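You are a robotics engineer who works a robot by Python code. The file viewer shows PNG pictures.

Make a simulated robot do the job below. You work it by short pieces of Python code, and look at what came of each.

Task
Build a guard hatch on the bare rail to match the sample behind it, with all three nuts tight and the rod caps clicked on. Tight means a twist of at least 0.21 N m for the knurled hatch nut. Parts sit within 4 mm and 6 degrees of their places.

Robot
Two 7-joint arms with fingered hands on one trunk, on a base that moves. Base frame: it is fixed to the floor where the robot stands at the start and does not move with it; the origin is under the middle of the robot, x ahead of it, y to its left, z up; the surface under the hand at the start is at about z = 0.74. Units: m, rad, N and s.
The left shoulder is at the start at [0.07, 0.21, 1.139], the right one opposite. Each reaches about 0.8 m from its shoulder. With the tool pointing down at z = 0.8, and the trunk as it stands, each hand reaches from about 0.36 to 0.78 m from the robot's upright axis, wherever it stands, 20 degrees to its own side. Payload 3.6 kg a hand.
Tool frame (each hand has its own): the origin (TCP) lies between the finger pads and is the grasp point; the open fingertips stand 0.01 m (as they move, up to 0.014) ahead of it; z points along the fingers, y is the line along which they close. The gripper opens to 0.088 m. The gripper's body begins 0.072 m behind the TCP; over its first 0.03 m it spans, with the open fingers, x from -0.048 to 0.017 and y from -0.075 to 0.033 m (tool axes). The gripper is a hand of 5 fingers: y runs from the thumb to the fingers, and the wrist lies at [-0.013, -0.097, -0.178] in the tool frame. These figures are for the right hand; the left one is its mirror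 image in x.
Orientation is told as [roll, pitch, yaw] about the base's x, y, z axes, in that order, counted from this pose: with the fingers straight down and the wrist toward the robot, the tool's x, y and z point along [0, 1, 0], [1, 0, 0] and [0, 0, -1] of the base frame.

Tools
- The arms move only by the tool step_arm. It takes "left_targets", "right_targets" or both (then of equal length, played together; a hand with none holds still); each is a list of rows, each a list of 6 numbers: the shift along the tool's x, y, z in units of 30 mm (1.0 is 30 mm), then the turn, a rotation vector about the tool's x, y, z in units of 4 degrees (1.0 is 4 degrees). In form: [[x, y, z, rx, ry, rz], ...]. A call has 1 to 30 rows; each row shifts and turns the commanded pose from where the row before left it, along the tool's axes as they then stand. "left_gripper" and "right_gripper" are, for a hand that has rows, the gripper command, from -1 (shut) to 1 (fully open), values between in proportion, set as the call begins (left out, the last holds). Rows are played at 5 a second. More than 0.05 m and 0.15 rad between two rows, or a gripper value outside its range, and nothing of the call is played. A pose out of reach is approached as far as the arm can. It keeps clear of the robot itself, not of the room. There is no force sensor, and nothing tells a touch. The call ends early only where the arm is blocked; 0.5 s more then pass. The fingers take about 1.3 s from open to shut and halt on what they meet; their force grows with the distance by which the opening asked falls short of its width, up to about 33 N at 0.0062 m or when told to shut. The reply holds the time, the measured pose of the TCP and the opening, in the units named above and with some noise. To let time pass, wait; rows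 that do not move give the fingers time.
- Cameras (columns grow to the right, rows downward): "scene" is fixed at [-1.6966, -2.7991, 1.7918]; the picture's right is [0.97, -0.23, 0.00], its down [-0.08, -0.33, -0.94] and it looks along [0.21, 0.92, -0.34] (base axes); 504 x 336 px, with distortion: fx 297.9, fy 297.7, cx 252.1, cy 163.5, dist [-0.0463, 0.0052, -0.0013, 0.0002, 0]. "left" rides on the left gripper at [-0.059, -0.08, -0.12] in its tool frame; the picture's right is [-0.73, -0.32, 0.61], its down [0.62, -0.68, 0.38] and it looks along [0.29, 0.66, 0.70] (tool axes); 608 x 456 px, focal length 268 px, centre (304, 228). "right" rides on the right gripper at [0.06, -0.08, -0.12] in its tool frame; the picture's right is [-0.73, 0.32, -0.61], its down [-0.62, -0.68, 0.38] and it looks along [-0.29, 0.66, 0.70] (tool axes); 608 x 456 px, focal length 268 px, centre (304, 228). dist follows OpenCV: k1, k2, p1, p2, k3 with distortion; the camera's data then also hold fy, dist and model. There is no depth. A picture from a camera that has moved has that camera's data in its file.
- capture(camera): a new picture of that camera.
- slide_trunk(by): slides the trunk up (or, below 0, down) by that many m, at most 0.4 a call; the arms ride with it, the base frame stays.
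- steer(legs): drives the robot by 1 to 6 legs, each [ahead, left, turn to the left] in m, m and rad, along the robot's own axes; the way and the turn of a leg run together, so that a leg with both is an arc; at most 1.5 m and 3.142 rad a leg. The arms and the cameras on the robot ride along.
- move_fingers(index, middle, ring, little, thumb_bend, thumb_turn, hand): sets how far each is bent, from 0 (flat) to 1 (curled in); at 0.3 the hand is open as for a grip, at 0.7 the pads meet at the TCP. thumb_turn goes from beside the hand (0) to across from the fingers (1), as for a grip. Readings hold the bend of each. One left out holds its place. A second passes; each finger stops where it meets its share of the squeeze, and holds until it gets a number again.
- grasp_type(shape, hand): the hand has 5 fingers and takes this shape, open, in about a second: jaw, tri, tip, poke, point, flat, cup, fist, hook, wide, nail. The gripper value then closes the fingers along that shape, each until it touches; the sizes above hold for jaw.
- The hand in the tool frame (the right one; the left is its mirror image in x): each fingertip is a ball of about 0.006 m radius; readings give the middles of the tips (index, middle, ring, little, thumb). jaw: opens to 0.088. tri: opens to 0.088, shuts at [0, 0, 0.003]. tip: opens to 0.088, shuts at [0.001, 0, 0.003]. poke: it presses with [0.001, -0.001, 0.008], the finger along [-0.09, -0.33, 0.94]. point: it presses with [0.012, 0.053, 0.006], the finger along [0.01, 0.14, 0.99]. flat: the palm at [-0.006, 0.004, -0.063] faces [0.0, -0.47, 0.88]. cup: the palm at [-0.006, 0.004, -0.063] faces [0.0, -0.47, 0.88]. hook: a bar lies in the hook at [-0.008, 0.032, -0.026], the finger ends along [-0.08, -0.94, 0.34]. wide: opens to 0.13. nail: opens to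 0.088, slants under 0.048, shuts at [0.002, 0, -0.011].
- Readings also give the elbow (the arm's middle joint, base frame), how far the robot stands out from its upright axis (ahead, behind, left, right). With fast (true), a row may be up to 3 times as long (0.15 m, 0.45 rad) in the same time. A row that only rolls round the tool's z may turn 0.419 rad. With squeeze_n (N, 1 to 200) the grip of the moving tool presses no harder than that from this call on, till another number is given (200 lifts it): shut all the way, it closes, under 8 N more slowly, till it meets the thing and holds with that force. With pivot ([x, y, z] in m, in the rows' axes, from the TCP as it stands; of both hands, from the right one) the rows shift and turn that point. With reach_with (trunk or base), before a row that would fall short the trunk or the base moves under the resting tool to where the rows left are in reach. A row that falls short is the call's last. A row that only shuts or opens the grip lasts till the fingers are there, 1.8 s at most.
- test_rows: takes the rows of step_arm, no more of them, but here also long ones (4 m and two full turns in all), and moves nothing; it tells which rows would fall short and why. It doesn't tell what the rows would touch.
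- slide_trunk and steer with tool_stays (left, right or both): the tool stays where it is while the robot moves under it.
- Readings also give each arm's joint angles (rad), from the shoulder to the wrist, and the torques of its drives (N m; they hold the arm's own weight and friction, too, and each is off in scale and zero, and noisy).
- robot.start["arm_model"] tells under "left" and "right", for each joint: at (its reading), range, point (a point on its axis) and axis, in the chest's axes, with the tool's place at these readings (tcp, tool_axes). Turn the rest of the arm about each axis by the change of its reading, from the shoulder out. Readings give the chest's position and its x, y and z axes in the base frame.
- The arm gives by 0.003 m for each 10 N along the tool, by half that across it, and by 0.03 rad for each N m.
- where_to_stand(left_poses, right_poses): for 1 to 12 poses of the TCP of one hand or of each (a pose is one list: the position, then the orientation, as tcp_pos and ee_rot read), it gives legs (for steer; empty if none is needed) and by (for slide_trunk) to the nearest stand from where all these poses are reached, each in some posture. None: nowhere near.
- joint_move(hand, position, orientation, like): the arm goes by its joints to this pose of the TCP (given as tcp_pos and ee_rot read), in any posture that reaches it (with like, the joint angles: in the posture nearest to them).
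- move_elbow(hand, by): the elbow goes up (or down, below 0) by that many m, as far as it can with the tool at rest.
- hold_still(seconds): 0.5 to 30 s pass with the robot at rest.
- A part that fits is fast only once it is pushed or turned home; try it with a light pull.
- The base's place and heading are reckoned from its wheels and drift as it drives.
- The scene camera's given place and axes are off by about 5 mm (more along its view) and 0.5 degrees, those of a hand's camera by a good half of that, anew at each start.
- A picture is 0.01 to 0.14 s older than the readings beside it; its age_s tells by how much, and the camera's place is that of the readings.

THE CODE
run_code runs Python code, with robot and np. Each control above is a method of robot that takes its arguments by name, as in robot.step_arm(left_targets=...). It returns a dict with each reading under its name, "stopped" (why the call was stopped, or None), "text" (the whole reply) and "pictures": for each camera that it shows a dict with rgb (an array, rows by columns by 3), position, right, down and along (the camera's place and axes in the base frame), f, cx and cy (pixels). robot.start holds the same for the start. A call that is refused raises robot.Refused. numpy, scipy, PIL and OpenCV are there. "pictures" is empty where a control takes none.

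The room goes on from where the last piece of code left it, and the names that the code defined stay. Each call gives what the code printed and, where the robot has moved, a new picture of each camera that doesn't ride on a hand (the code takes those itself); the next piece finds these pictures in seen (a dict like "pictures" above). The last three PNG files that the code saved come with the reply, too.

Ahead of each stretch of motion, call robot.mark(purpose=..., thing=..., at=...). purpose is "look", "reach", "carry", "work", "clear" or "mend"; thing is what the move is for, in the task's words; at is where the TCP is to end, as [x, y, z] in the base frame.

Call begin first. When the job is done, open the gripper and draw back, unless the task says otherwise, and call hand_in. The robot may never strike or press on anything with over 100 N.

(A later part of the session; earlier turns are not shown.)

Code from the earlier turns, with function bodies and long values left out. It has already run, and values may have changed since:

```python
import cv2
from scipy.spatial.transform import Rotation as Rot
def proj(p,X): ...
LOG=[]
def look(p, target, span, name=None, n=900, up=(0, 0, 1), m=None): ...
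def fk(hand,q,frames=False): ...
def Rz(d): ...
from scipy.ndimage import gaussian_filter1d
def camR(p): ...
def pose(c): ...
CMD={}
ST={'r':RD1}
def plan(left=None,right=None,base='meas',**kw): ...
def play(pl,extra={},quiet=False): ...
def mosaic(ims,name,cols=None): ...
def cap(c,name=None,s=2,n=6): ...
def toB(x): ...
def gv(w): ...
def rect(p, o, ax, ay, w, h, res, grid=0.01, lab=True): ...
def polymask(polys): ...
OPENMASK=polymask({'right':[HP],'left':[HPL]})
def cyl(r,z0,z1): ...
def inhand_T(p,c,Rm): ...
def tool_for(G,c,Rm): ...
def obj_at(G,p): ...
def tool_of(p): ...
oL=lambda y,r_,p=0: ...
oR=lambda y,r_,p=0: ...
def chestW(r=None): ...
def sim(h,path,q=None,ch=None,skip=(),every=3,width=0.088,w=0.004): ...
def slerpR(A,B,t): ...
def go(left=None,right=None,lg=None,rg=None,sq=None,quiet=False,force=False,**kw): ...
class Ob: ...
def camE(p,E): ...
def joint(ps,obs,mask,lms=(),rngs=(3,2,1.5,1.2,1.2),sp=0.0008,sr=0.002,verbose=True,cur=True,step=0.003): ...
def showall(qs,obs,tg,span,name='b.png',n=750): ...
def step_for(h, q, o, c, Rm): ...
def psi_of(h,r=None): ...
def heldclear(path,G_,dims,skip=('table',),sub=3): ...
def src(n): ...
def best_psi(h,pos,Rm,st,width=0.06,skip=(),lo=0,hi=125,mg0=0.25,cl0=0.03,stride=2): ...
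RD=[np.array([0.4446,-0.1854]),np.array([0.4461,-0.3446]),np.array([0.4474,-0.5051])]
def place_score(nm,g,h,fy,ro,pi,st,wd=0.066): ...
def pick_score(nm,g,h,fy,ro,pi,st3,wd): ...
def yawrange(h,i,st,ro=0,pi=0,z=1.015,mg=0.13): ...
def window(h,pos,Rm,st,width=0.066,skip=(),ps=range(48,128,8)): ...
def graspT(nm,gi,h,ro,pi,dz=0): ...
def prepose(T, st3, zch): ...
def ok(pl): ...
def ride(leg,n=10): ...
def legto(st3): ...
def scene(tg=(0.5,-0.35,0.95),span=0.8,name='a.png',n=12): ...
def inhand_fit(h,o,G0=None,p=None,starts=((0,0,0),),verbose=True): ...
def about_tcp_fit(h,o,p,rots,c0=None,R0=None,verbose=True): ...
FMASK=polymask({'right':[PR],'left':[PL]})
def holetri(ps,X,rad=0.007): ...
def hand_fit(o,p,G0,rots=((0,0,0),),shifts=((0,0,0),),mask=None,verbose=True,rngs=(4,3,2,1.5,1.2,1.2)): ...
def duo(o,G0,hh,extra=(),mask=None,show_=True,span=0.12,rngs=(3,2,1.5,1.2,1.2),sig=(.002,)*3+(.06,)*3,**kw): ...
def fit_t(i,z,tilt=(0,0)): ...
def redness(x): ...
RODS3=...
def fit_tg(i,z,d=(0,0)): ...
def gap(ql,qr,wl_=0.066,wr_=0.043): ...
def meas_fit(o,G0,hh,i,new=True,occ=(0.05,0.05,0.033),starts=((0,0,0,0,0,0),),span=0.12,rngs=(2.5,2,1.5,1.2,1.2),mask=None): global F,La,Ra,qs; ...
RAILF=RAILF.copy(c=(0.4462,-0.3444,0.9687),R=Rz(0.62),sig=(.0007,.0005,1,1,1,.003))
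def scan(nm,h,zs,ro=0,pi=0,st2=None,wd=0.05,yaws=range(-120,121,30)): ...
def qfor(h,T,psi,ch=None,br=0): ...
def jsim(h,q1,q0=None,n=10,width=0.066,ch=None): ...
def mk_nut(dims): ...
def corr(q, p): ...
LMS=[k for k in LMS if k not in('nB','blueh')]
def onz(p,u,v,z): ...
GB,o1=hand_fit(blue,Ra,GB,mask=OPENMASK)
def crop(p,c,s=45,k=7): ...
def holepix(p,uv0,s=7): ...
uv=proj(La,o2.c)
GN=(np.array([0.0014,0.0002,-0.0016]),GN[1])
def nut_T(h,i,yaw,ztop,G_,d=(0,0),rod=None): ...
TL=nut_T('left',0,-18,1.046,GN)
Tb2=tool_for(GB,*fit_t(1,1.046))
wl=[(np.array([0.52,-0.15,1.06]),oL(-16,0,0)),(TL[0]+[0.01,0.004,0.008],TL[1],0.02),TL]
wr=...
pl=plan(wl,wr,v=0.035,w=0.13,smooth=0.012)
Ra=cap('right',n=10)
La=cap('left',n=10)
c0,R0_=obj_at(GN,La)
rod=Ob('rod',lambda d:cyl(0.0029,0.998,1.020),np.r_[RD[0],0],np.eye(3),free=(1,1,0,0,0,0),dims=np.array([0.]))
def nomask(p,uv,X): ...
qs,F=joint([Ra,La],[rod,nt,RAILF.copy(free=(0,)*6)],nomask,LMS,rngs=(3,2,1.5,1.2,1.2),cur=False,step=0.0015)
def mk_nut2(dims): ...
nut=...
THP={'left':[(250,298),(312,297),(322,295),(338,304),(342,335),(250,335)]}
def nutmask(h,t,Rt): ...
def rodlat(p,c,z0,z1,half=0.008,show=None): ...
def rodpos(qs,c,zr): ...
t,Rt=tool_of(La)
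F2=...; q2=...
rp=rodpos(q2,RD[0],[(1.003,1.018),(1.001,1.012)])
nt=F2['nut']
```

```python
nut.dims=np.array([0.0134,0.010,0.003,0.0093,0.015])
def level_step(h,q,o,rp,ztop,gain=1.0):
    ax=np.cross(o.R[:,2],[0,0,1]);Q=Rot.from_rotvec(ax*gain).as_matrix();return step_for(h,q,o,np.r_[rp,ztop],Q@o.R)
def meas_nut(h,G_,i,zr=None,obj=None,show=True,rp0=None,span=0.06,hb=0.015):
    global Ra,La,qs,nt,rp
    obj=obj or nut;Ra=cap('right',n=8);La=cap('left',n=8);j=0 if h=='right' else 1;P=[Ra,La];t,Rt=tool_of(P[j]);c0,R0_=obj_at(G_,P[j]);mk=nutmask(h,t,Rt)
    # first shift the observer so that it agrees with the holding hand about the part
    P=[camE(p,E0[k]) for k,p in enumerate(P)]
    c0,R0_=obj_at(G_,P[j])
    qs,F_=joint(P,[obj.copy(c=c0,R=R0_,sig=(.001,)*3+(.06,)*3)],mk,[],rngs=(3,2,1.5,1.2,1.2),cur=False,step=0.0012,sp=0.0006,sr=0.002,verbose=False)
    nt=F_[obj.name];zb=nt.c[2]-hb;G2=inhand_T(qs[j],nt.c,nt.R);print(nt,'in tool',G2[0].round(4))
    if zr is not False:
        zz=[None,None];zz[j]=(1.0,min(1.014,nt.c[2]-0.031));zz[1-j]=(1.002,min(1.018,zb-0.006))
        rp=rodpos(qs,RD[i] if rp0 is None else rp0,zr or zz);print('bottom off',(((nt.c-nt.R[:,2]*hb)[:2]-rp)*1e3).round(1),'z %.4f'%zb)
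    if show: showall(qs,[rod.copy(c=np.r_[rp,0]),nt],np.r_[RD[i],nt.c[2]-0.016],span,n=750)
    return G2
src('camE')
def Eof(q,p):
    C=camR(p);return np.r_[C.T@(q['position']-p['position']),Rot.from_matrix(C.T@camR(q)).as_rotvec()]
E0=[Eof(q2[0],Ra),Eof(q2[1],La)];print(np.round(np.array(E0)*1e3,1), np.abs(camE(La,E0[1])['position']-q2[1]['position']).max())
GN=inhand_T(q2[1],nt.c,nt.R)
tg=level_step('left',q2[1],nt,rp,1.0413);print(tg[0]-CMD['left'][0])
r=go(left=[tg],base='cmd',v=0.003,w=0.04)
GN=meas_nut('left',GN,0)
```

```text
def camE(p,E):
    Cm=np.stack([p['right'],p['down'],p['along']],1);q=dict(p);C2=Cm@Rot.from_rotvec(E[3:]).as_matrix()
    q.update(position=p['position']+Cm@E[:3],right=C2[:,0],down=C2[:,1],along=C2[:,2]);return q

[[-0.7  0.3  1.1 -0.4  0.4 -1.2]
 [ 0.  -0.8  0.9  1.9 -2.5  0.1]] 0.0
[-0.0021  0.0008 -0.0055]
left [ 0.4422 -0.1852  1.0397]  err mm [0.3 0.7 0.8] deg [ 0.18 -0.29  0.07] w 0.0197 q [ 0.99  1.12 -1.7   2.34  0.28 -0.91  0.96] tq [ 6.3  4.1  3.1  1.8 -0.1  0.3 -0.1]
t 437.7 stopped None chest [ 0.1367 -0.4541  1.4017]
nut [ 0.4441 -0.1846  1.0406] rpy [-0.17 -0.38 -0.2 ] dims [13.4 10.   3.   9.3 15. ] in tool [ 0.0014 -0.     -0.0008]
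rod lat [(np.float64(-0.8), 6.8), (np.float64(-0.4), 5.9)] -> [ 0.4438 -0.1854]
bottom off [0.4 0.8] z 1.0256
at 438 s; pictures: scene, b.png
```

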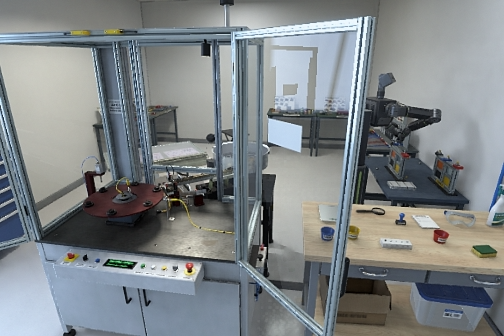

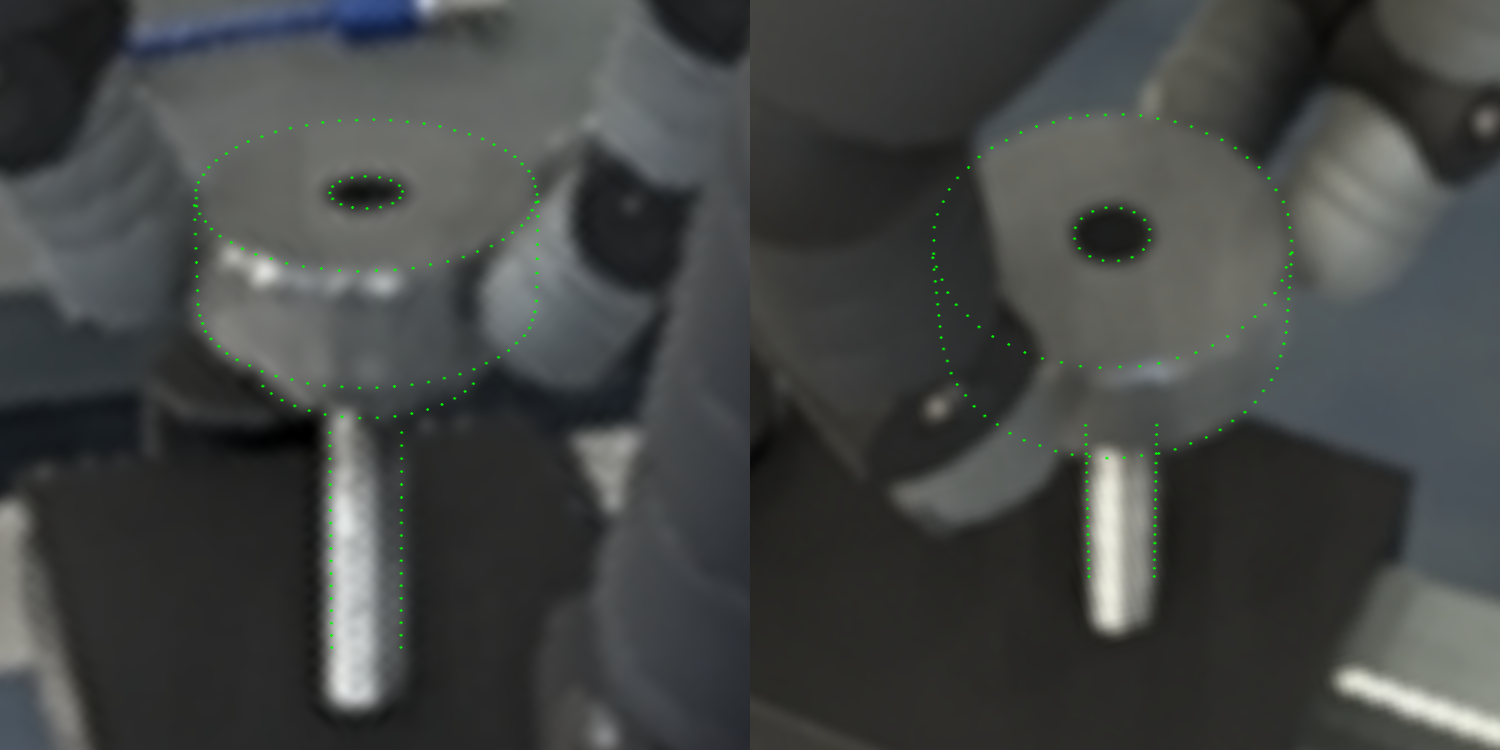

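```python
p0,R0_=CMD['left']
r=go(left=[(p0+[-0.0003,-0.0006,-0.001],R0_),(p0+[-0.0003,-0.0006,-0.0045],R0_)],base='cmd',v=0.0016,smooth=0,ease=False)
print(r['left_fingertips'])
GN=meas_nut('left',GN,0,rp0=rp)
```

```text
left [ 0.442  -0.1851  1.0359]  err mm [0.4 1.3 1.5] deg [ 0.03 -0.18  0.2 ] w 0.0193 q [ 1.    1.12 -1.73  2.33  0.27 -0.9   0.99] tq [ 7.2  4.1  3.3  2.1 -0.1  0.2 -0.1]
t 439.0 stopped None chest [ 0.136  -0.4534  1.4028]
[[-0.0074, 0.0154, 0.0033], [0.0074, 0.0168, 0.0045], [0.0208, -0.0043, -0.0526], [0.0317, -0.006, -0.0567], [0.0004, -0.0178, 0.0027]]
nut [ 0.4438 -0.1846  1.0364] rpy [ 0.1  -0.69 -0.07] dims [13.4 10.   3.   9.3 15. ] in tool [ 0.0014  0.0001 -0.0007]
rod lat [(np.float64(0.3), 6.7), (np.float64(-0.5), 6.0)] -> [ 0.4443 -0.1846]
bottom off [-0.4  0.1] z 1.0214
at 439 s; pictures: scene, b.png
```

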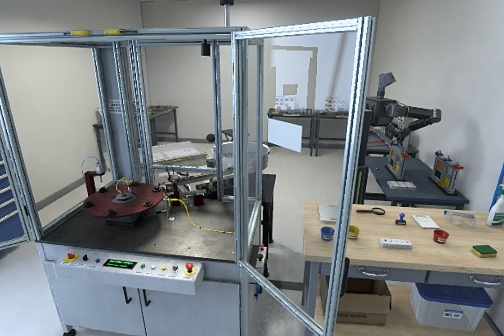

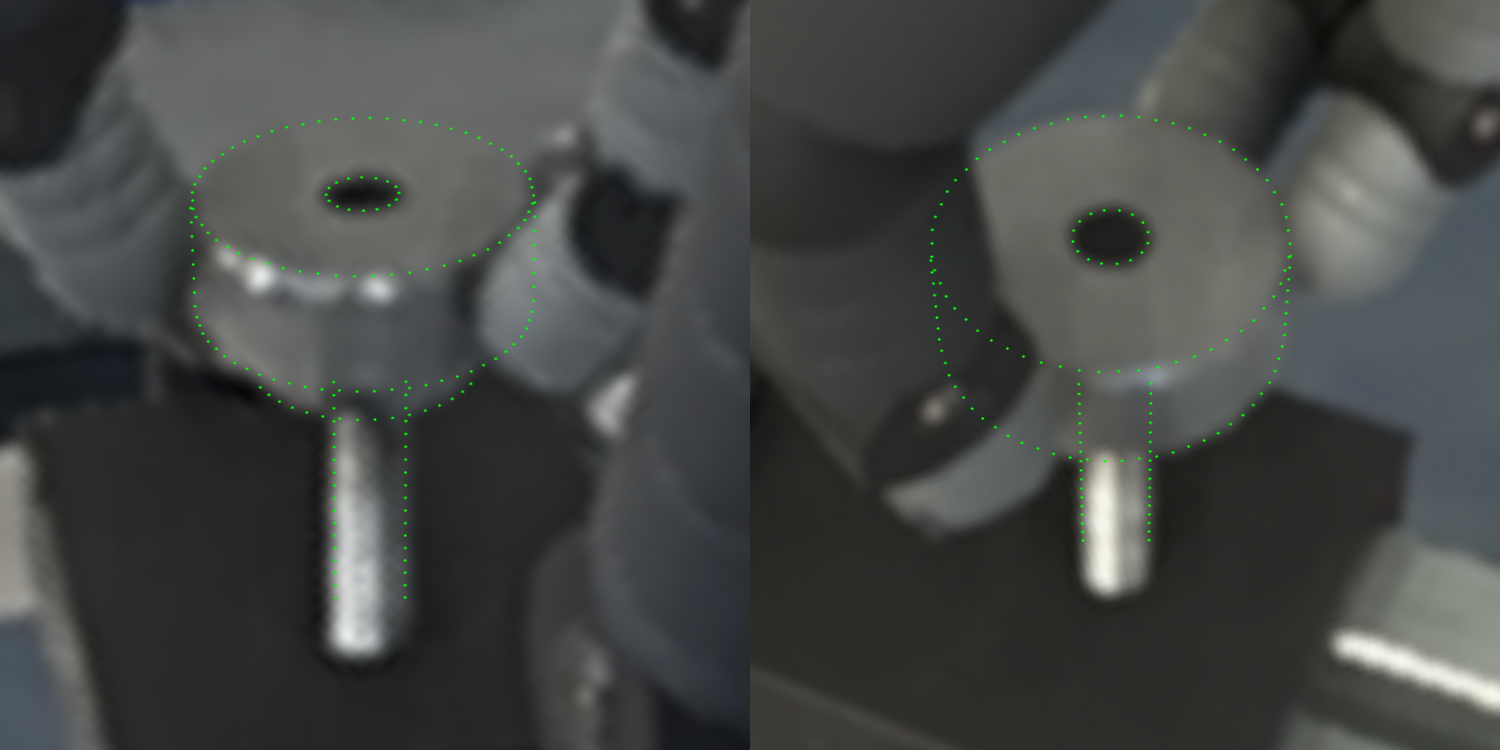

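```python
for k in range(6):
    p0,R0_=CMD['left'];g0=GN[0][2];z0=nt.c[2]
    r=go(left=[(p0+[0,0,-0.0035],R0_)],base='cmd',v=0.002,n=2)
    GN=meas_nut('left',GN,0,zr=False)
    if z0-nt.c[2]<0.0022: break
```

```text
left [ 0.4416 -0.1862  1.0311]  err mm [-0.   0.3  0.2] deg [ 0.   -0.15  0.09] w 0.019 q [ 0.99  1.11 -1.74  2.32  0.26 -0.89  0.99] tq [ 6.7  3.9  3.4  1.8 -0.2  0.3 -0.1]
t 440.0 stopped None chest [ 0.136  -0.4534  1.4027]
nut [ 0.4434 -0.1854  1.0321] rpy [ 0.69 -0.66 -0.18] dims [13.4 10.   3.   9.3 15. ] in tool [ 0.0014 -0.0002 -0.0009]
left [ 0.4418 -0.1868  1.0283]  err mm [ 0.2 -0.3  0.9] deg [ 0.01 -0.14  0.21] w 0.0215 q [ 0.99  1.1  -1.74  2.31  0.25 -0.89  0.99] tq [ 6.7  4.   3.5  1.7 -0.2  0.3 -0.1]
t 440.9 stopped None chest [ 0.136  -0.4534  1.4027]
nut [ 0.4435 -0.1863  1.0295] rpy [ 1.33  0.24 -0.07] dims [13.4 10.   3.   9.3 15. ] in tool [ 0.0011 -0.0001 -0.0012]
left [ 0.4428 -0.1846  1.0249]  err mm [1.2 1.9 1. ] deg [ 0.08 -0.14  0.15] w 0.0215 q [ 0.98  1.1  -1.74  2.3   0.24 -0.88  1.  ] tq [ 6.5  4.2  3.3  1.6 -0.2  0.3 -0.1]
t 441.7 stopped None chest [ 0.136  -0.4534  1.4027]
nut [ 0.4444 -0.1846  1.026 ] rpy [ 2.27  0.47 -0.12] dims [13.4 10.   3.   9.3 15. ] in tool [ 0.0008  0.0001 -0.0014]
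left [ 0.4419 -0.1864  1.0207]  err mm [0.3 0.1 0.3] deg [ 0.04 -0.1   0.19] w 0.0215 q [ 0.97  1.1  -1.74  2.29  0.22 -0.88  1.  ] tq [ 6.5  3.8  3.6  1.9 -0.1  0.3 -0.1]
t 442.5 stopped None chest [ 0.136  -0.4534  1.4028]
nut [ 0.444  -0.1865  1.022 ] rpy [ 2.54  0.77 -0.08] dims [13.4 10.   3.   9.3 15. ] in tool [ 0.0008  0.0005 -0.0012]
left [ 0.442  -0.1873  1.0187]  err mm [ 0.3 -0.8  1.8] deg [ 0.   -0.22  0.21] w 0.0215 q [ 0.96  1.09 -1.74  2.29  0.22 -0.87  1.  ] tq [ 6.6  4.   3.3  2.2 -0.1  0.4 -0.1]
t 443.5 stopped None chest [ 0.1359 -0.4533  1.4028]
nut [ 0.4439 -0.1873  1.0201] rpy [ 2.44  1.33 -0.07] dims [13.4 10.   3.   9.3 15. ] in tool [ 0.0008  0.0003 -0.0015]
at 444 s; pictures: scene, b.png
```

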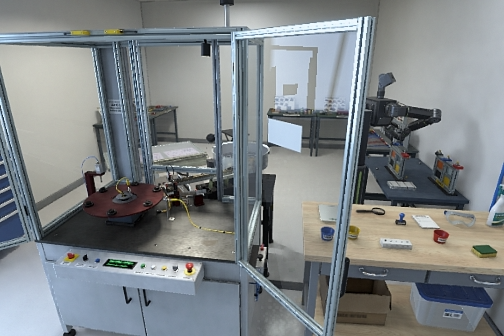

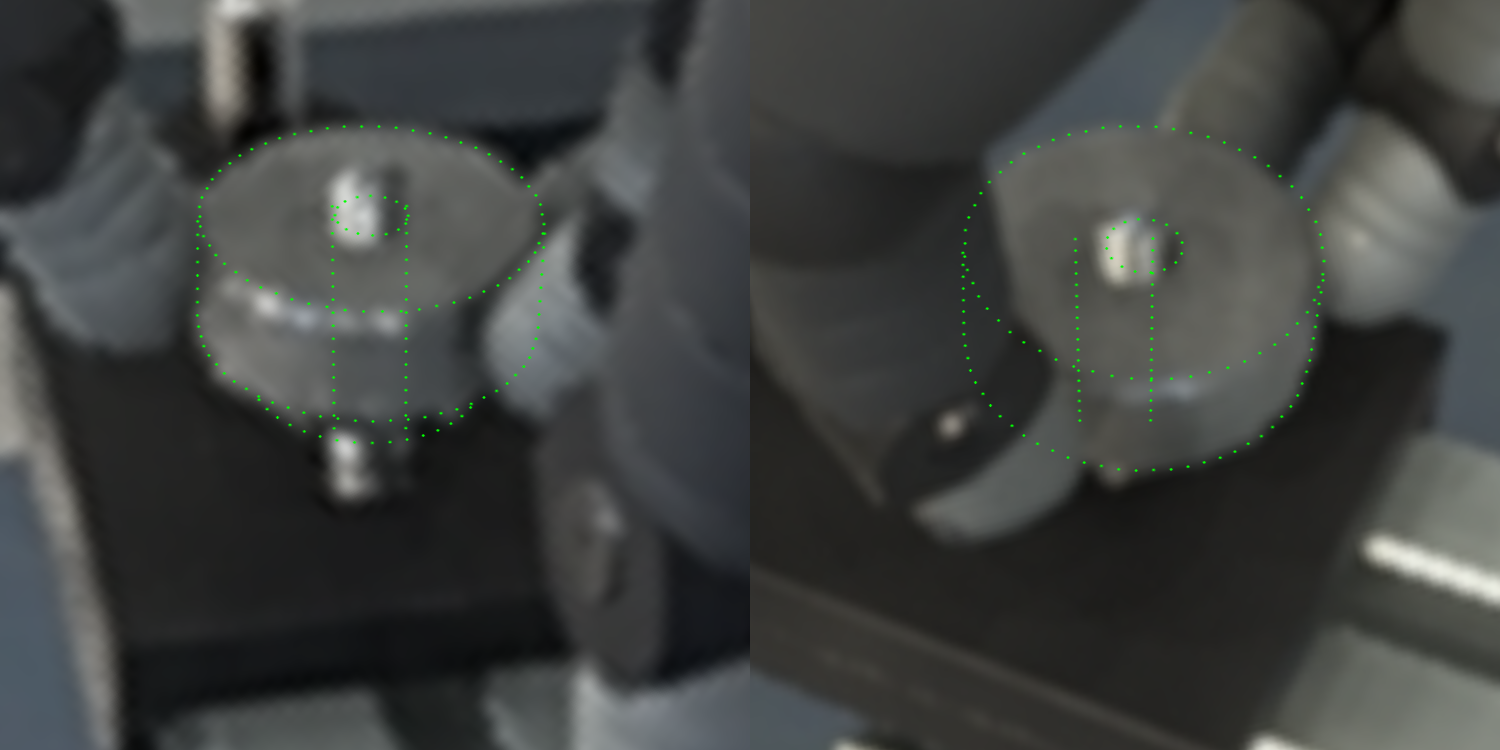

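```python
for k in range(4):
    p0,R0_=CMD['left'];g0=GN[0][2];z0=nt.c[2]
    r=go(left=[(p0+[0,0.0008 if k==0 else 0,-0.0025],R0_)],base='cmd',v=0.002,n=2)
    GN=meas_nut('left',GN,0,zr=False)
    if GN[0][2]<-0.0022 or z0-nt.c[2]<0.001: break
```

```text
left [ 0.4413 -0.1868  1.0151]  err mm [-0.4 -1.2  0.7] deg [-0.04 -0.12  0.13] w 0.0215 q [ 0.96  1.09 -1.74  2.28  0.21 -0.87  1.  ] tq [ 6.8  4.3  3.3  1.8 -0.2  0.1 -0.1]
t 444.6 stopped None chest [ 0.136  -0.4535  1.4027]
nut [ 0.4435 -0.1869  1.0162] rpy [ 4.97 -1.57 -0.18] dims [13.4 10.   3.   9.3 15. ] in tool [ 0.0005  0.0006 -0.0006]
left [ 0.4429 -0.1874  1.0133]  err mm [ 1.2 -1.7  1.4] deg [ 0.   -0.21  0.08] w 0.0218 q [ 0.95  1.09 -1.74  2.27  0.21 -0.86  1.01] tq [ 6.6  4.6  3.2  1.3 -0.  -0.2 -0.1]
t 445.5 stopped None chest [ 0.1359 -0.4536  1.4028]
nut [ 0.4446 -0.1873  1.0143] rpy [ 3.41 -1.7  -0.19] dims [13.4 10.   3.   9.3 15. ] in tool [ 0.0007  0.0004 -0.0008]
left [ 0.4422 -0.1862  1.013 ]  err mm [ 0.6 -0.5  3.6] deg [ 0.13 -0.2   0.1 ] w 0.0222 q [ 0.95  1.09 -1.74  2.27  0.2  -0.86  1.01] tq [ 5.8  5.2  2.6  0.4 -0.  -0.4 -0.2]
t 446.4 stopped None chest [ 0.1354 -0.454   1.4017]
nut [ 0.4445 -0.1858  1.0143] rpy [ 2.93 -3.88 -0.15] dims [13.4 10.   3.   9.3 15. ] in tool [ 0.0014  0.001  -0.0014]
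at 446 s; pictures: scene, b.png
```

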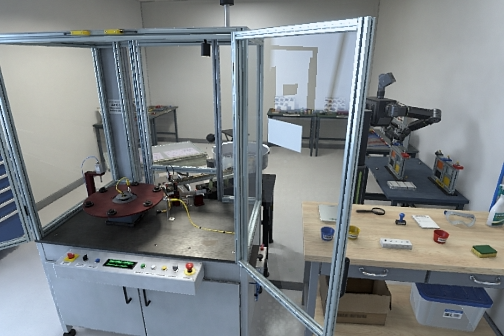

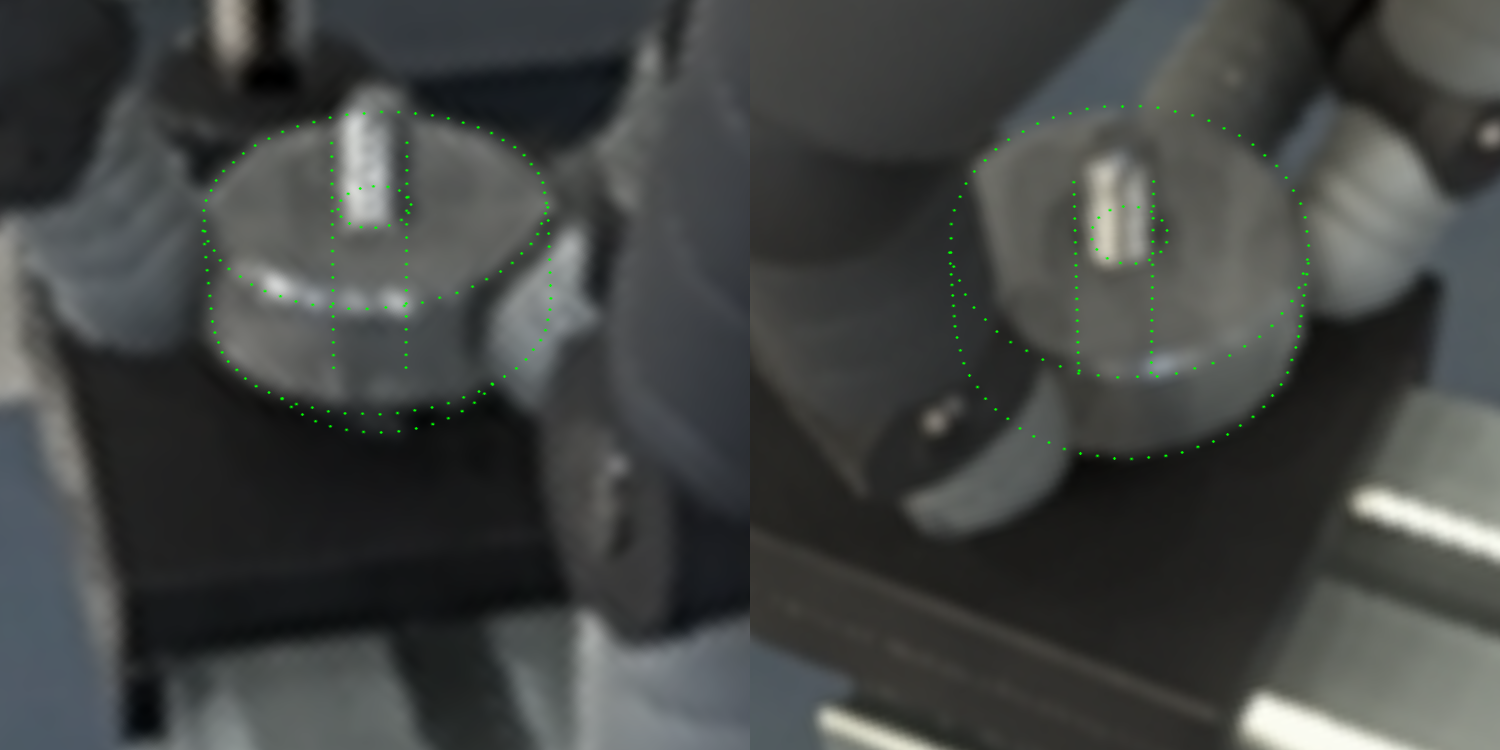

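```python
def yaw_of(Rt): 
    y=Rt[:,1];return np.degrees(np.arctan2(y[1],y[0]))
def turn_path(h,A,deg,dz=0,w=0.145,d=(0,0),start=None):
    p0,R0_=start or CMD[h];n=int(np.ceil(abs(np.radians(deg))/w))+1;s=np.linspace(0,1,n+1);a=1/n;vm=1/(1-a)
    s=np.where(s<a,vm*s*s/(2*a),np.where(s>1-a,1-vm*(1-s)**2/(2*a),vm*(s-a/2)));A=np.r_[A[:2],0]
    return [(A+Rz(deg*t)@(p0-A)+[d[0]*t,d[1]*t,dz*t],Rz(deg*t)@R0_) for t in s]
t,Rt=tool_of(La);A1=(t+Rt@GN[0]);print(A1,rp,CMD['left'][0]+CMD['left'][1]@GN[0],yaw_of(Rt))
A1=CMD['left'][0]+CMD['left'][1]@GN[0]
pl={'left':turn_path('left',A1,-120,dz=0.0005,d=(0.0002,0.0))}
qq=sim('left',pl['left'],width=0.03,every=4,skip=('rod1',));print(gap(qq,np.array(ST['r']['right_joint angles']),0.03,0.045),ok(pl))
```

```text
[ 0.4436 -0.1852  1.0146] [ 0.4443 -0.1846] [ 0.443  -0.1848  1.0109] -17.968557315882716
0 [ 0.442 -0.186  1.009] q [ 0.93  1.08 -1.72  2.25  0.21 -0.86  0.99] err 0.000 elbow [0.18 0.06 1.3 ] (0.005, 'f_black', 'thumb')
4 [ 0.441 -0.185  1.01 ] q [ 1.15  1.11 -1.89  2.14  0.71 -0.47  0.25] err 0.000 elbow [0.19 0.07 1.33] (0.005, 'f_black', 'thumb')
8 [ 0.442 -0.184  1.01 ] q [ 1.35  1.02 -2.04  1.95  1.81 -0.49 -1.12] err 0.000 elbow [0.22 0.06 1.35] (0.005, 'f_black', 'thumb')
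12 [ 0.442 -0.183  1.01 ] q [ 1.2   0.91 -1.78  1.76  1.98 -0.98 -1.7 ] err 0.000 elbow [0.25 0.05 1.32] (0.005, 'f_black', 'thumb')
16 [ 0.443 -0.183  1.01 ] q [ 1.22  0.76 -1.77  1.63  1.97 -1.29 -2.04] err 0.000 elbow [0.29 0.02 1.31] (0.005, 'f_black', 'thumb')
worst [((0.005, 'thumb', 0), 'f_black'), ((0.007, 'thumb', 9), 'f_pin'), ((0.014, 'thumb', 0), 'hatch'), ((0.128, 'fing', 5), 'rod2')]
(0.083, 'kn', 'fing') True
at 446 s; pictures: scene
```

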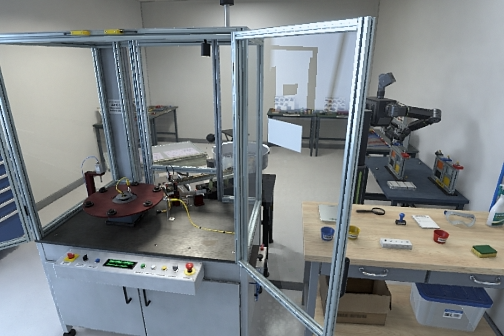

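```python
A1=np.array([0.4435,-0.1850])
robot.mark(purpose='work',thing='knurled nut',at=toB(np.r_[A1,1.011]))
R_before=Ra;L_before=La
r=play({'left':turn_path('left',A1,-120,dz=0.0005,w=0.11)},{'squeeze_n':8})
print(r['left_fingertips'],psi_of('left'))
Ra=cap('right',n=8);La=cap('left',n=8)
V=lambda p,i,s=0.06,z=1.0:look(p,np.r_[RD[i],z],s,n=700,up=(1e-3,0,1))['rgb']
mosaic([V(Ra,0),V(La,0)],'b.png')
```

```text
left [ 0.4427 -0.1814  1.0107]  err mm [-1.2  1.6  0.8] deg [ 0.17 -0.14  0.16] w 0.0205 q [ 1.4   0.73 -2.02  1.65  2.11 -1.16 -2.1 ] tq [11.3  1.5  4.6  0.1  0.4  0.7 -0.2]
t 451.2 stopped None chest [ 0.1359 -0.4532  1.4014]
[[-0.0075, 0.0159, 0.0024], [0.007, 0.0173, 0.0023], [0.0202, -0.0034, -0.0549], [0.0309, -0.0049, -0.0589], [0.0005, -0.0163, 0.0028]] (0, 108, 0.25)
at 451 s; pictures: scene, b.png
```

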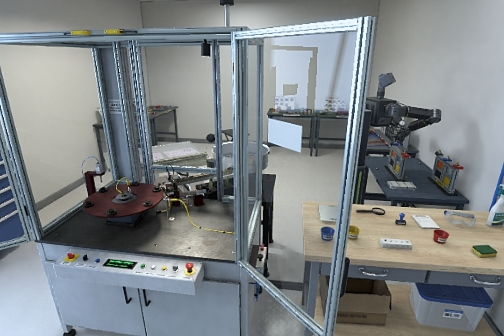

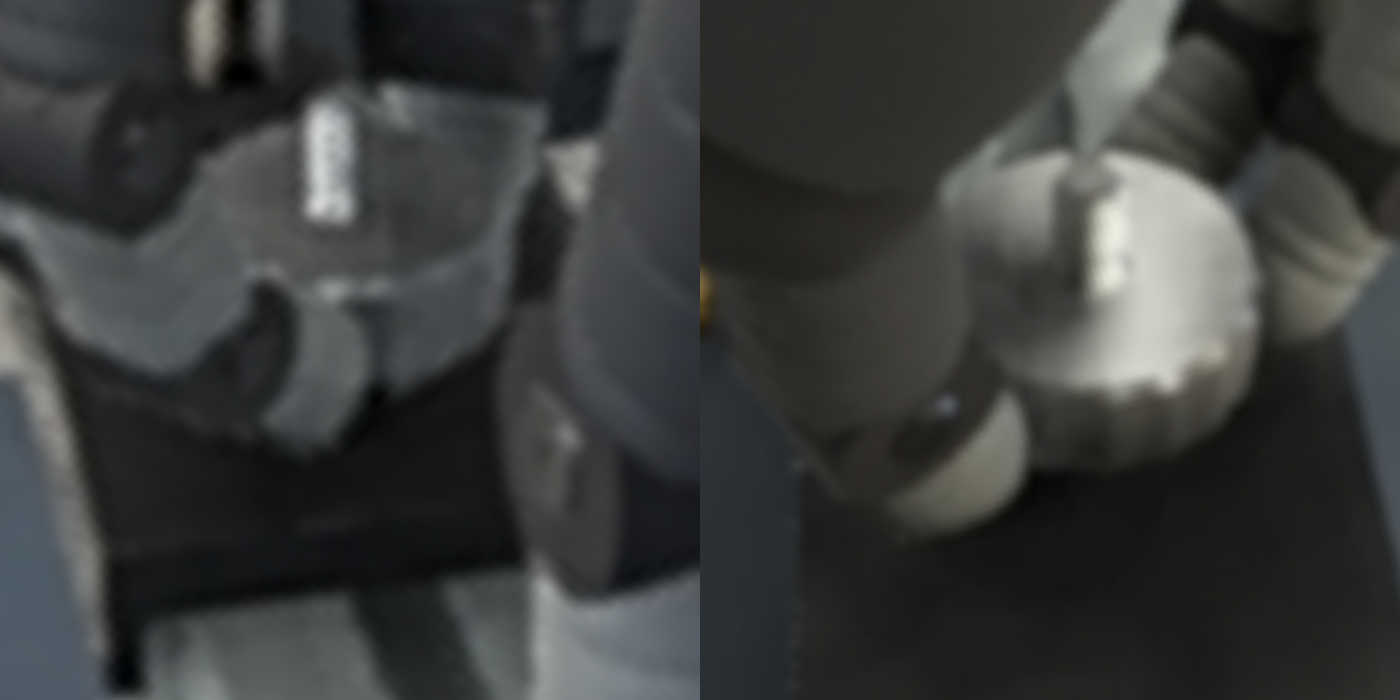

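```python
def side(p,i,zc=1.008,w=0.022,res=0.00006,c=None):
    c=RD[i] if c is None else c;d=np.r_[np.array(c[:2])-p['position'][:2],0];d/=np.linalg.norm(d);return rect(p,np.r_[c[:2],1.0],(d[1],-d[0],0),(0,0,1),(-w,w),(zc-1-0.022,zc-1+0.022),res,grid=0.005)
mosaic([side(R_before,0),side(Ra,0)],'b.png')
```

```text
at 451 s; pictures: b.png
```

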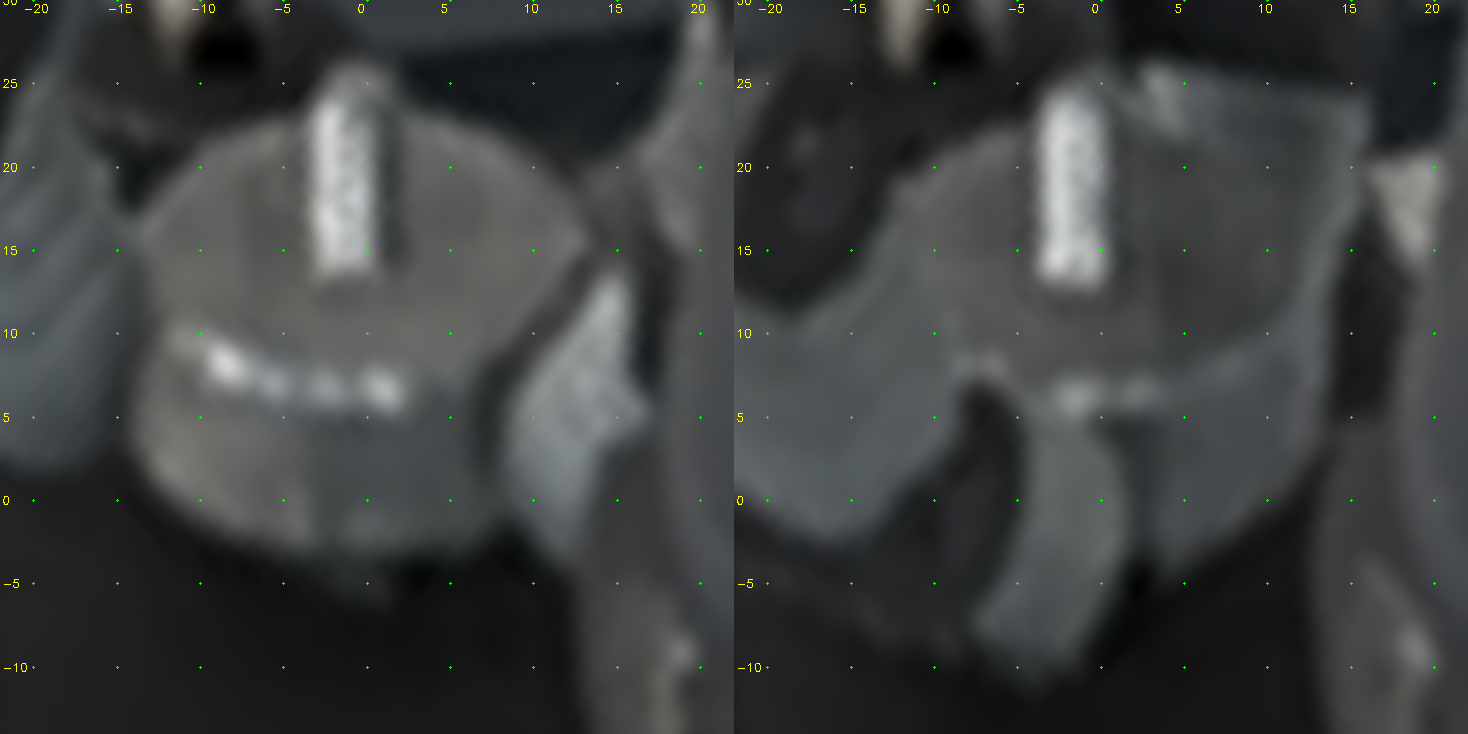

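```python
def cyl_path(h,A,y1,z1,off,w=0.145,lift=0.0):
    # from the commanded pose to the upright pose at yaw y1 about axis A, blending out offsets
    p0,R0_=CMD[h];oo=oL if h=='left' else oR;y0=yaw_of(R0_);y0=y0+360*round(((-80 if h=='left' else 120)-y0)/360);A3=np.r_[A[:2],0]
    n=int(np.ceil(abs(np.radians(y1-y0))/w))+1;s=np.linspace(0,1,n+1);a=1/n;vm=1/(1-a);s=np.where(s<a,vm*s*s/(2*a),np.where(s>1-a,1-vm*(1-s)**2/(2*a),vm*(s-a/2)))
    l0=Rz(-y0)@(p0-A3);Rl0=Rz(-y0)@R0_;Rl1=oo(0,0,0);l1=-Rl1@np.r_[off,0]+[0,0,z1]
    return [(A3+Rz(y0+(y1-y0)*t)@(l0+(l1-l0)*t)+[0,0,lift*np.sin(np.pi*t)],Rz(y0+(y1-y0)*t)@slerpR(Rl0,Rl1,t)) for t in s]
def back(h,A,y1,z1,off=(0,0.0005),wopen=0.035,w=0.14):
    pth=cyl_path(h,A,y1,z1,off,w=w,lift=0.001);return play({h:[pth[0]]+pth},{h+'_gripper':gv(wopen)})
def stroke(h,A,deg,sq,dz=-0.0007,w=0.125):
    pth=turn_path(h,A,deg,dz=dz,w=w);r=play({h:[pth[0]]+pth},{h+'_gripper':-1,'squeeze_n':sq});print(np.array(r[h+'_fingertips'])[[0,1,4]]*1e3);return r
print(La['id']);t,Rt=tool_of(La);print('rod lat from left',rodlat(La,np.array([0.4440,-0.1850]),1.015,1.021),rodlat(Ra,np.array([0.4440,-0.1850]),1.015,1.021))
A1=np.array([0.4438,-0.1850])
r=back('left',A1,-15,1.0115)
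Ra=cap('right',n=8);La=cap('left',n=8)
mosaic([side(Ra,0),V(La,0,0.07,1.01)],'b.png')
```

```text
332
rod lat from left (array([-0.9967,  0.0815]), np.float64(0.001999999999999956), 5.4) (array([ 0.9762, -0.2171]), np.float64(-0.001000000000000026), 5.4)
left [ 0.4462 -0.1841  1.0124]  err mm [2.9 0.7 0.9] deg [ 0.05 -0.39  0.25] w 0.0336 q [ 0.88  1.1  -1.63  2.24  0.32 -0.81  0.98] tq [ 7.   4.6  3.3  1.7 -0.   0.4 -0.1]
t 456.3 stopped None chest [ 0.1369 -0.454   1.403 ]
at 456 s; pictures: scene, b.png
```

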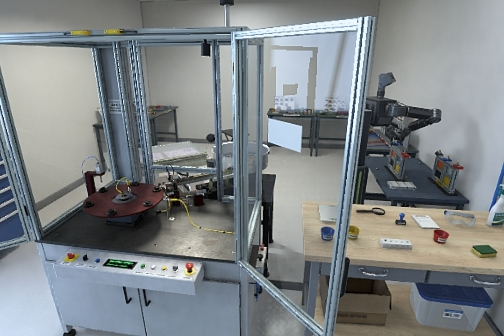

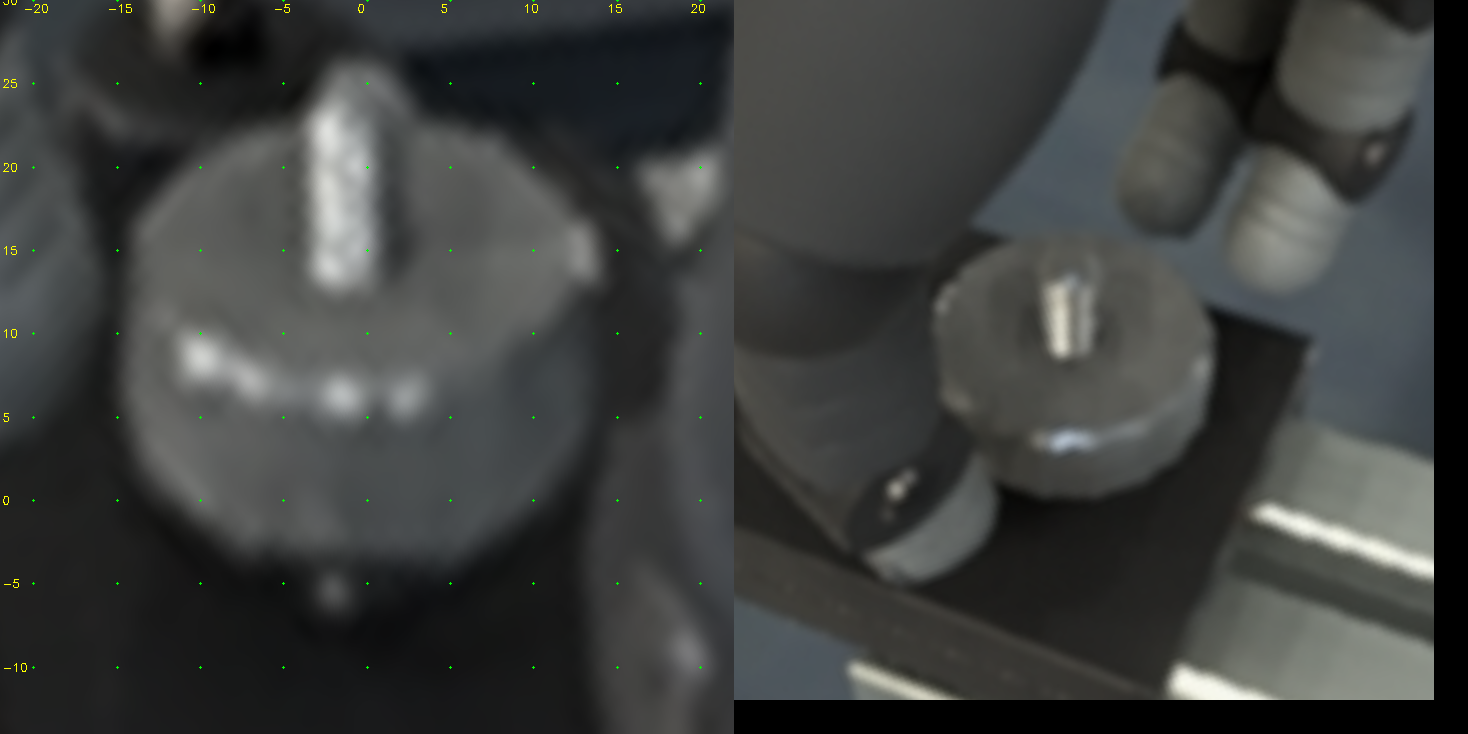

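```python
S=[side(R_before,0),side(Ra,0)]
r=stroke('left',A1,-130,12,dz=-0.001)
Ra=cap('right',n=8);La=cap('left',n=8)
mosaic([side(Ra,0),V(La,0,0.07,1.01)],'b.png')
```

```text
left [ 0.4431 -0.1829  1.0131]  err mm [-1.1  1.8  2.6] deg [-0.26  0.22  0.24] w 0.0181 q [ 1.38  0.64 -2.    1.6   2.04 -1.28 -2.07] tq [13.9  0.7  5.  -1.9 -0.2  1.8 -0.3]
t 461.9 stopped None chest [ 0.1345 -0.4542  1.4036]
[[ -7.7  14.7   3.9]
 [  7.5  13.9   4.2]
 [  1.5 -17.6   1.7]]
at 462 s; pictures: scene, b.png
```

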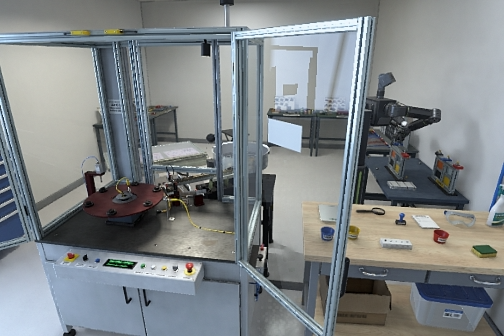

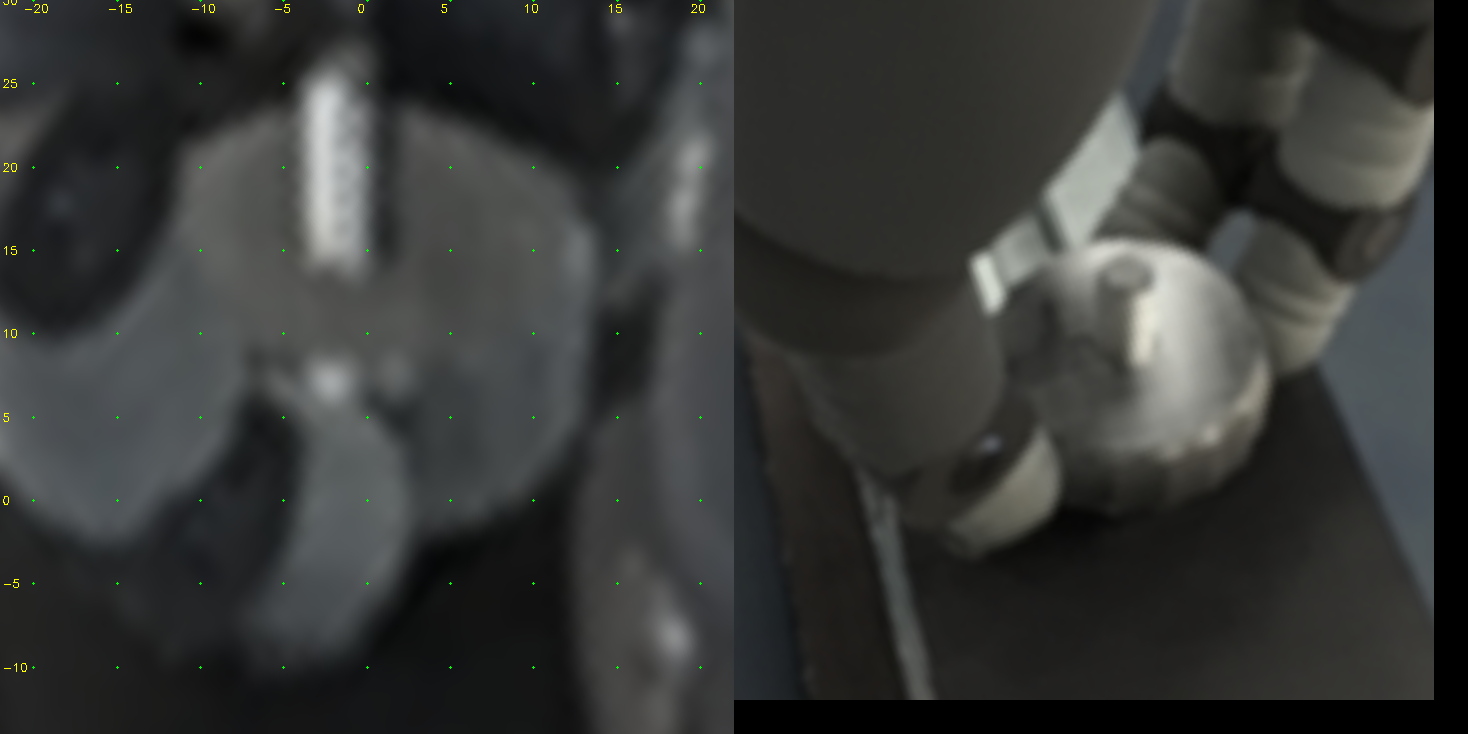

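```python
def jac(h,q):
    c_,R_=chestW();p,Rt,pts,axs=fk(h,np.array(q),True);J=np.zeros((6,7))
    for i in range(7): J[:3,i]=R_@np.cross(axs[i],p-pts[i]);J[3:,i]=R_@axs[i]
    return J
def wrench(h,q,dt):
    J=jac(h,q);sg=np.array([.5,.5,.4,.4,.12,.12,.08]);A=np.vstack([J.T/sg[:,None],np.diag([1/20]*3+[1/0.15,1/0.15,1/0.5])]);b=np.r_[np.array(dt)/sg,np.zeros(6)]
    x=np.linalg.lstsq(A,b,rcond=None)[0];sd=np.sqrt(np.diag(np.linalg.inv(A.T@A)));return x.round(2),sd.round(2)
q=r['left_joint angles'];print(wrench('left',q,np.array(r['left_joint torques'])-[11.3,1.5,4.6,0.1,0.4,0.7,-0.2]))
print(jac('left',q).round(2))
print(R_before['position'],Ra['position'],Ra['along']-R_before['along'])
mosaic([look(R_before,np.r_[RD[0],0.99],0.16,n=700,up=(1e-3,0,1))['rgb'],look(Ra,np.r_[RD[0],0.99],0.16,n=700,up=(1e-3,0,1))['rgb']],'b.png')
```

```text
(array([ 6.12,  0.61, -1.82,  0.02,  0.04,  0.03]), array([0.79, 0.71, 0.96, 0.12, 0.14, 0.1 ]))
[[ 0.37 -0.07  0.31 -0.22 -0.08  0.17 -0.03]
 [ 0.12  0.37 -0.17 -0.26 -0.16 -0.1   0.02]
 [ 0.31 -0.01  0.23  0.07  0.08 -0.06  0.01]
 [ 0.31  0.17 -0.56 -0.5  -0.65 -0.29  0.49]
 [-0.95  0.06 -0.81  0.19  0.57 -0.79  0.35]
 [ 0.    0.98  0.15 -0.85  0.5   0.53  0.8 ]]
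[ 0.3909 -0.4258  1.1638] [ 0.3904 -0.4244  1.1643] [-0.001   0.0011  0.0007]
at 462 s; pictures: b.png
```

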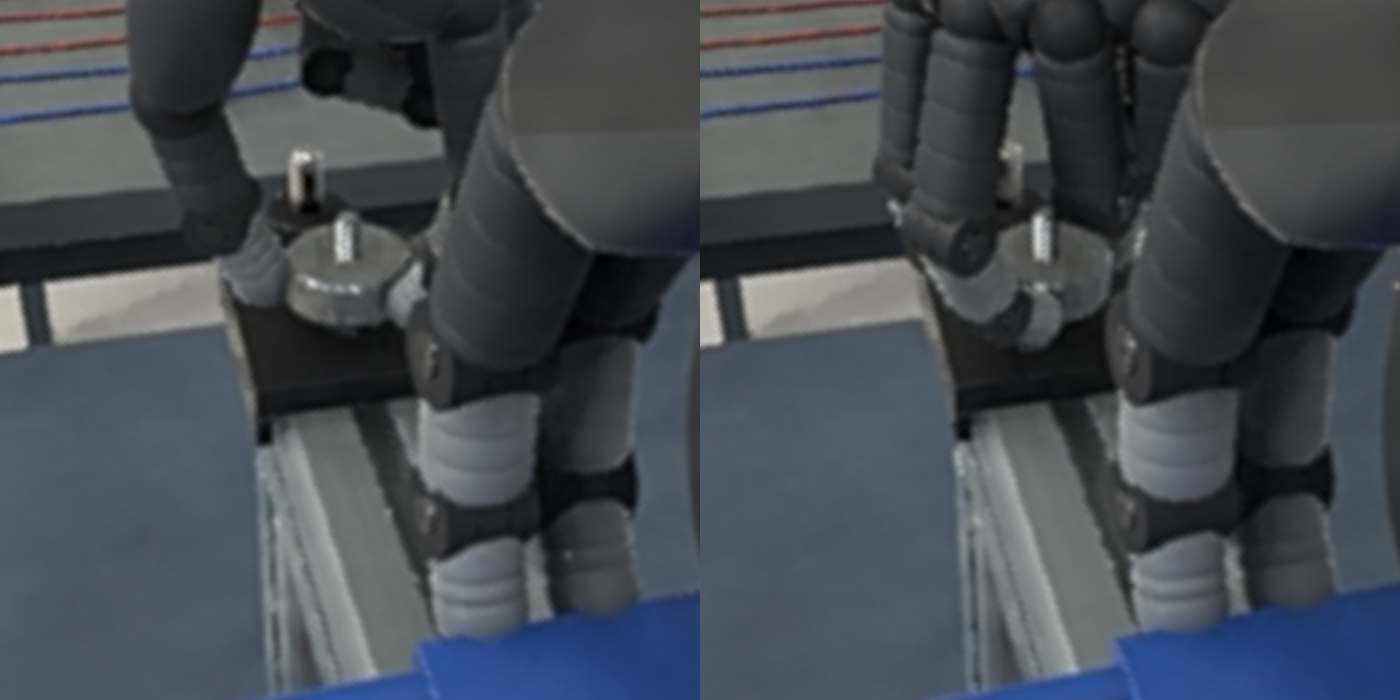

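```python
def protr(p,i,c=None):
    c=np.array(RD[i] if c is None else c);d=np.r_[c[:2]-p['position'][:2],0];d/=np.linalg.norm(d);rt=np.array([d[1],-d[0],0]);a=np.arange(-0.006,0.006,0.0002);zz=np.arange(1.004,1.031,0.00005)
    X=np.r_[c[:2],0]+a[None,:,None]*rt+zz[:,None,None]*np.array([0,0,1]);uv=proj(p,X).astype(np.float32);im=cv2.remap(np.asarray(p['rgb']).astype(np.float32).mean(2),uv[...,0],uv[...,1],cv2.INTER_CUBIC)
    m=(zz>1.016)&(zz<1.021);k=im[m].mean(0).argmax();pr=im[:,max(0,k-3):k+4].mean(1);hi=pr[m].mean();i0=np.where(m)[0].mean().astype(int);lo=np.median(pr[(zz>1.0085)&(zz<1.0105)]);th=(hi+lo)/2
    up=i0+np.argmax(pr[i0:]<th);dn=i0-np.argmax(pr[i0::-1]<th);return round(zz[up],4),round(zz[dn],4),round((zz[up]-zz[dn])*1e3,2)
print([protr(p,0) for p in LOG[R_before['id']:] if p['cam']=='right'])
TQ=[np.array([11.3,1.5,4.6,0.1,0.4,0.7,-0.2])]
A1=np.array([0.4436,-0.1856]);zc=1.0112
for k in range(2):
    r=back('left',A1,-15,zc);Ra=cap('right',n=8);S.append(side(Ra,0));print('open',protr(Ra,0))
    r=stroke('left',A1,-130,14,dz=-0.0005,w=0.14);Ra=cap('right',n=8);La=cap('left',n=4);print(protr(Ra,0),wrench('left',r['left_joint angles'],np.array(r['left_joint torques'])-TQ[0])[0]);zc-=0.0005
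mosaic(S[-4:],'b.png',2)
```

```text
[(np.float64(1.0247), np.float64(1.0145), np.float64(10.15)), (np.float64(1.0248), np.float64(1.0139), np.float64(10.9)), (np.float64(1.0245), np.float64(1.0136), np.float64(10.95)), (np.float64(1.026), np.float64(1.0152), np.float64(10.8))]
left [ 0.4449 -0.1852  1.0118]  err mm [1.7 0.3 0.6] deg [-0.03 -0.12  0.  ] w 0.0358 q [ 0.92  1.1  -1.66  2.24  0.33 -0.82  0.99] tq [ 6.4  5.2  3.6  2.2 -0.1  0.2 -0.1]
t 467.2 stopped None chest [ 0.1367 -0.4528  1.4008]
open (np.float64(1.026), np.float64(1.0155), np.float64(10.55))
left [ 0.4431 -0.1836  1.011 ]  err mm [-0.9  1.7  0.3] deg [-0.18 -0.14  0.02] w 0.0189 q [ 1.39  0.64 -2.01  1.61  2.04 -1.27 -2.08] tq [15.   0.3  5.7 -1.3  0.3  1.5 -0.2]
t 472.3 stopped None chest [ 0.1357 -0.4516  1.4036]
[[ -8.3  15.7   2.8]
 [  7.   15.4   3.4]
 [  0.6 -17.2   1.2]]
(np.float64(1.024), np.float64(1.0124), np.float64(11.65)) [ 5.39 -0.19  2.27  0.03  0.05  0.07]
left [ 0.4437 -0.1863  1.012 ]  err mm [ 0.6 -0.8  1.3] deg [ 0.12  0.01 -0.01] w 0.0357 q [ 0.92  1.09 -1.67  2.24  0.33 -0.81  0.99] tq [ 7.6  4.4  3.5  2.  -0.   0.2 -0. ]
t 477.5 stopped None chest [ 0.1364 -0.4529  1.4021]
open (np.float64(1.0248), np.float64(1.0146), np.float64(10.2))
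left [ 0.4432 -0.1845  1.0118]  err mm [-0.8  0.8  1.6] deg [-0.36 -0.17  0.05] w 0.0191 q [ 1.4   0.65 -2.01  1.61  2.04 -1.27 -2.07] tq [15.1  0.6  5.9 -0.6  0.2  1.7 -0.3]
t 482.8 stopped None chest [ 0.1357 -0.4516  1.4011]
[[ -8.5  15.    3.6]
 [  6.9  14.8   3.1]
 [  0.3 -17.7   2.1]]
(np.float64(1.0259), np.float64(1.0144), np.float64(11.5)) [ 5.67 -0.79  2.01  0.02 -0.03  0.01]
at 483 s; pictures: scene, b.png
```

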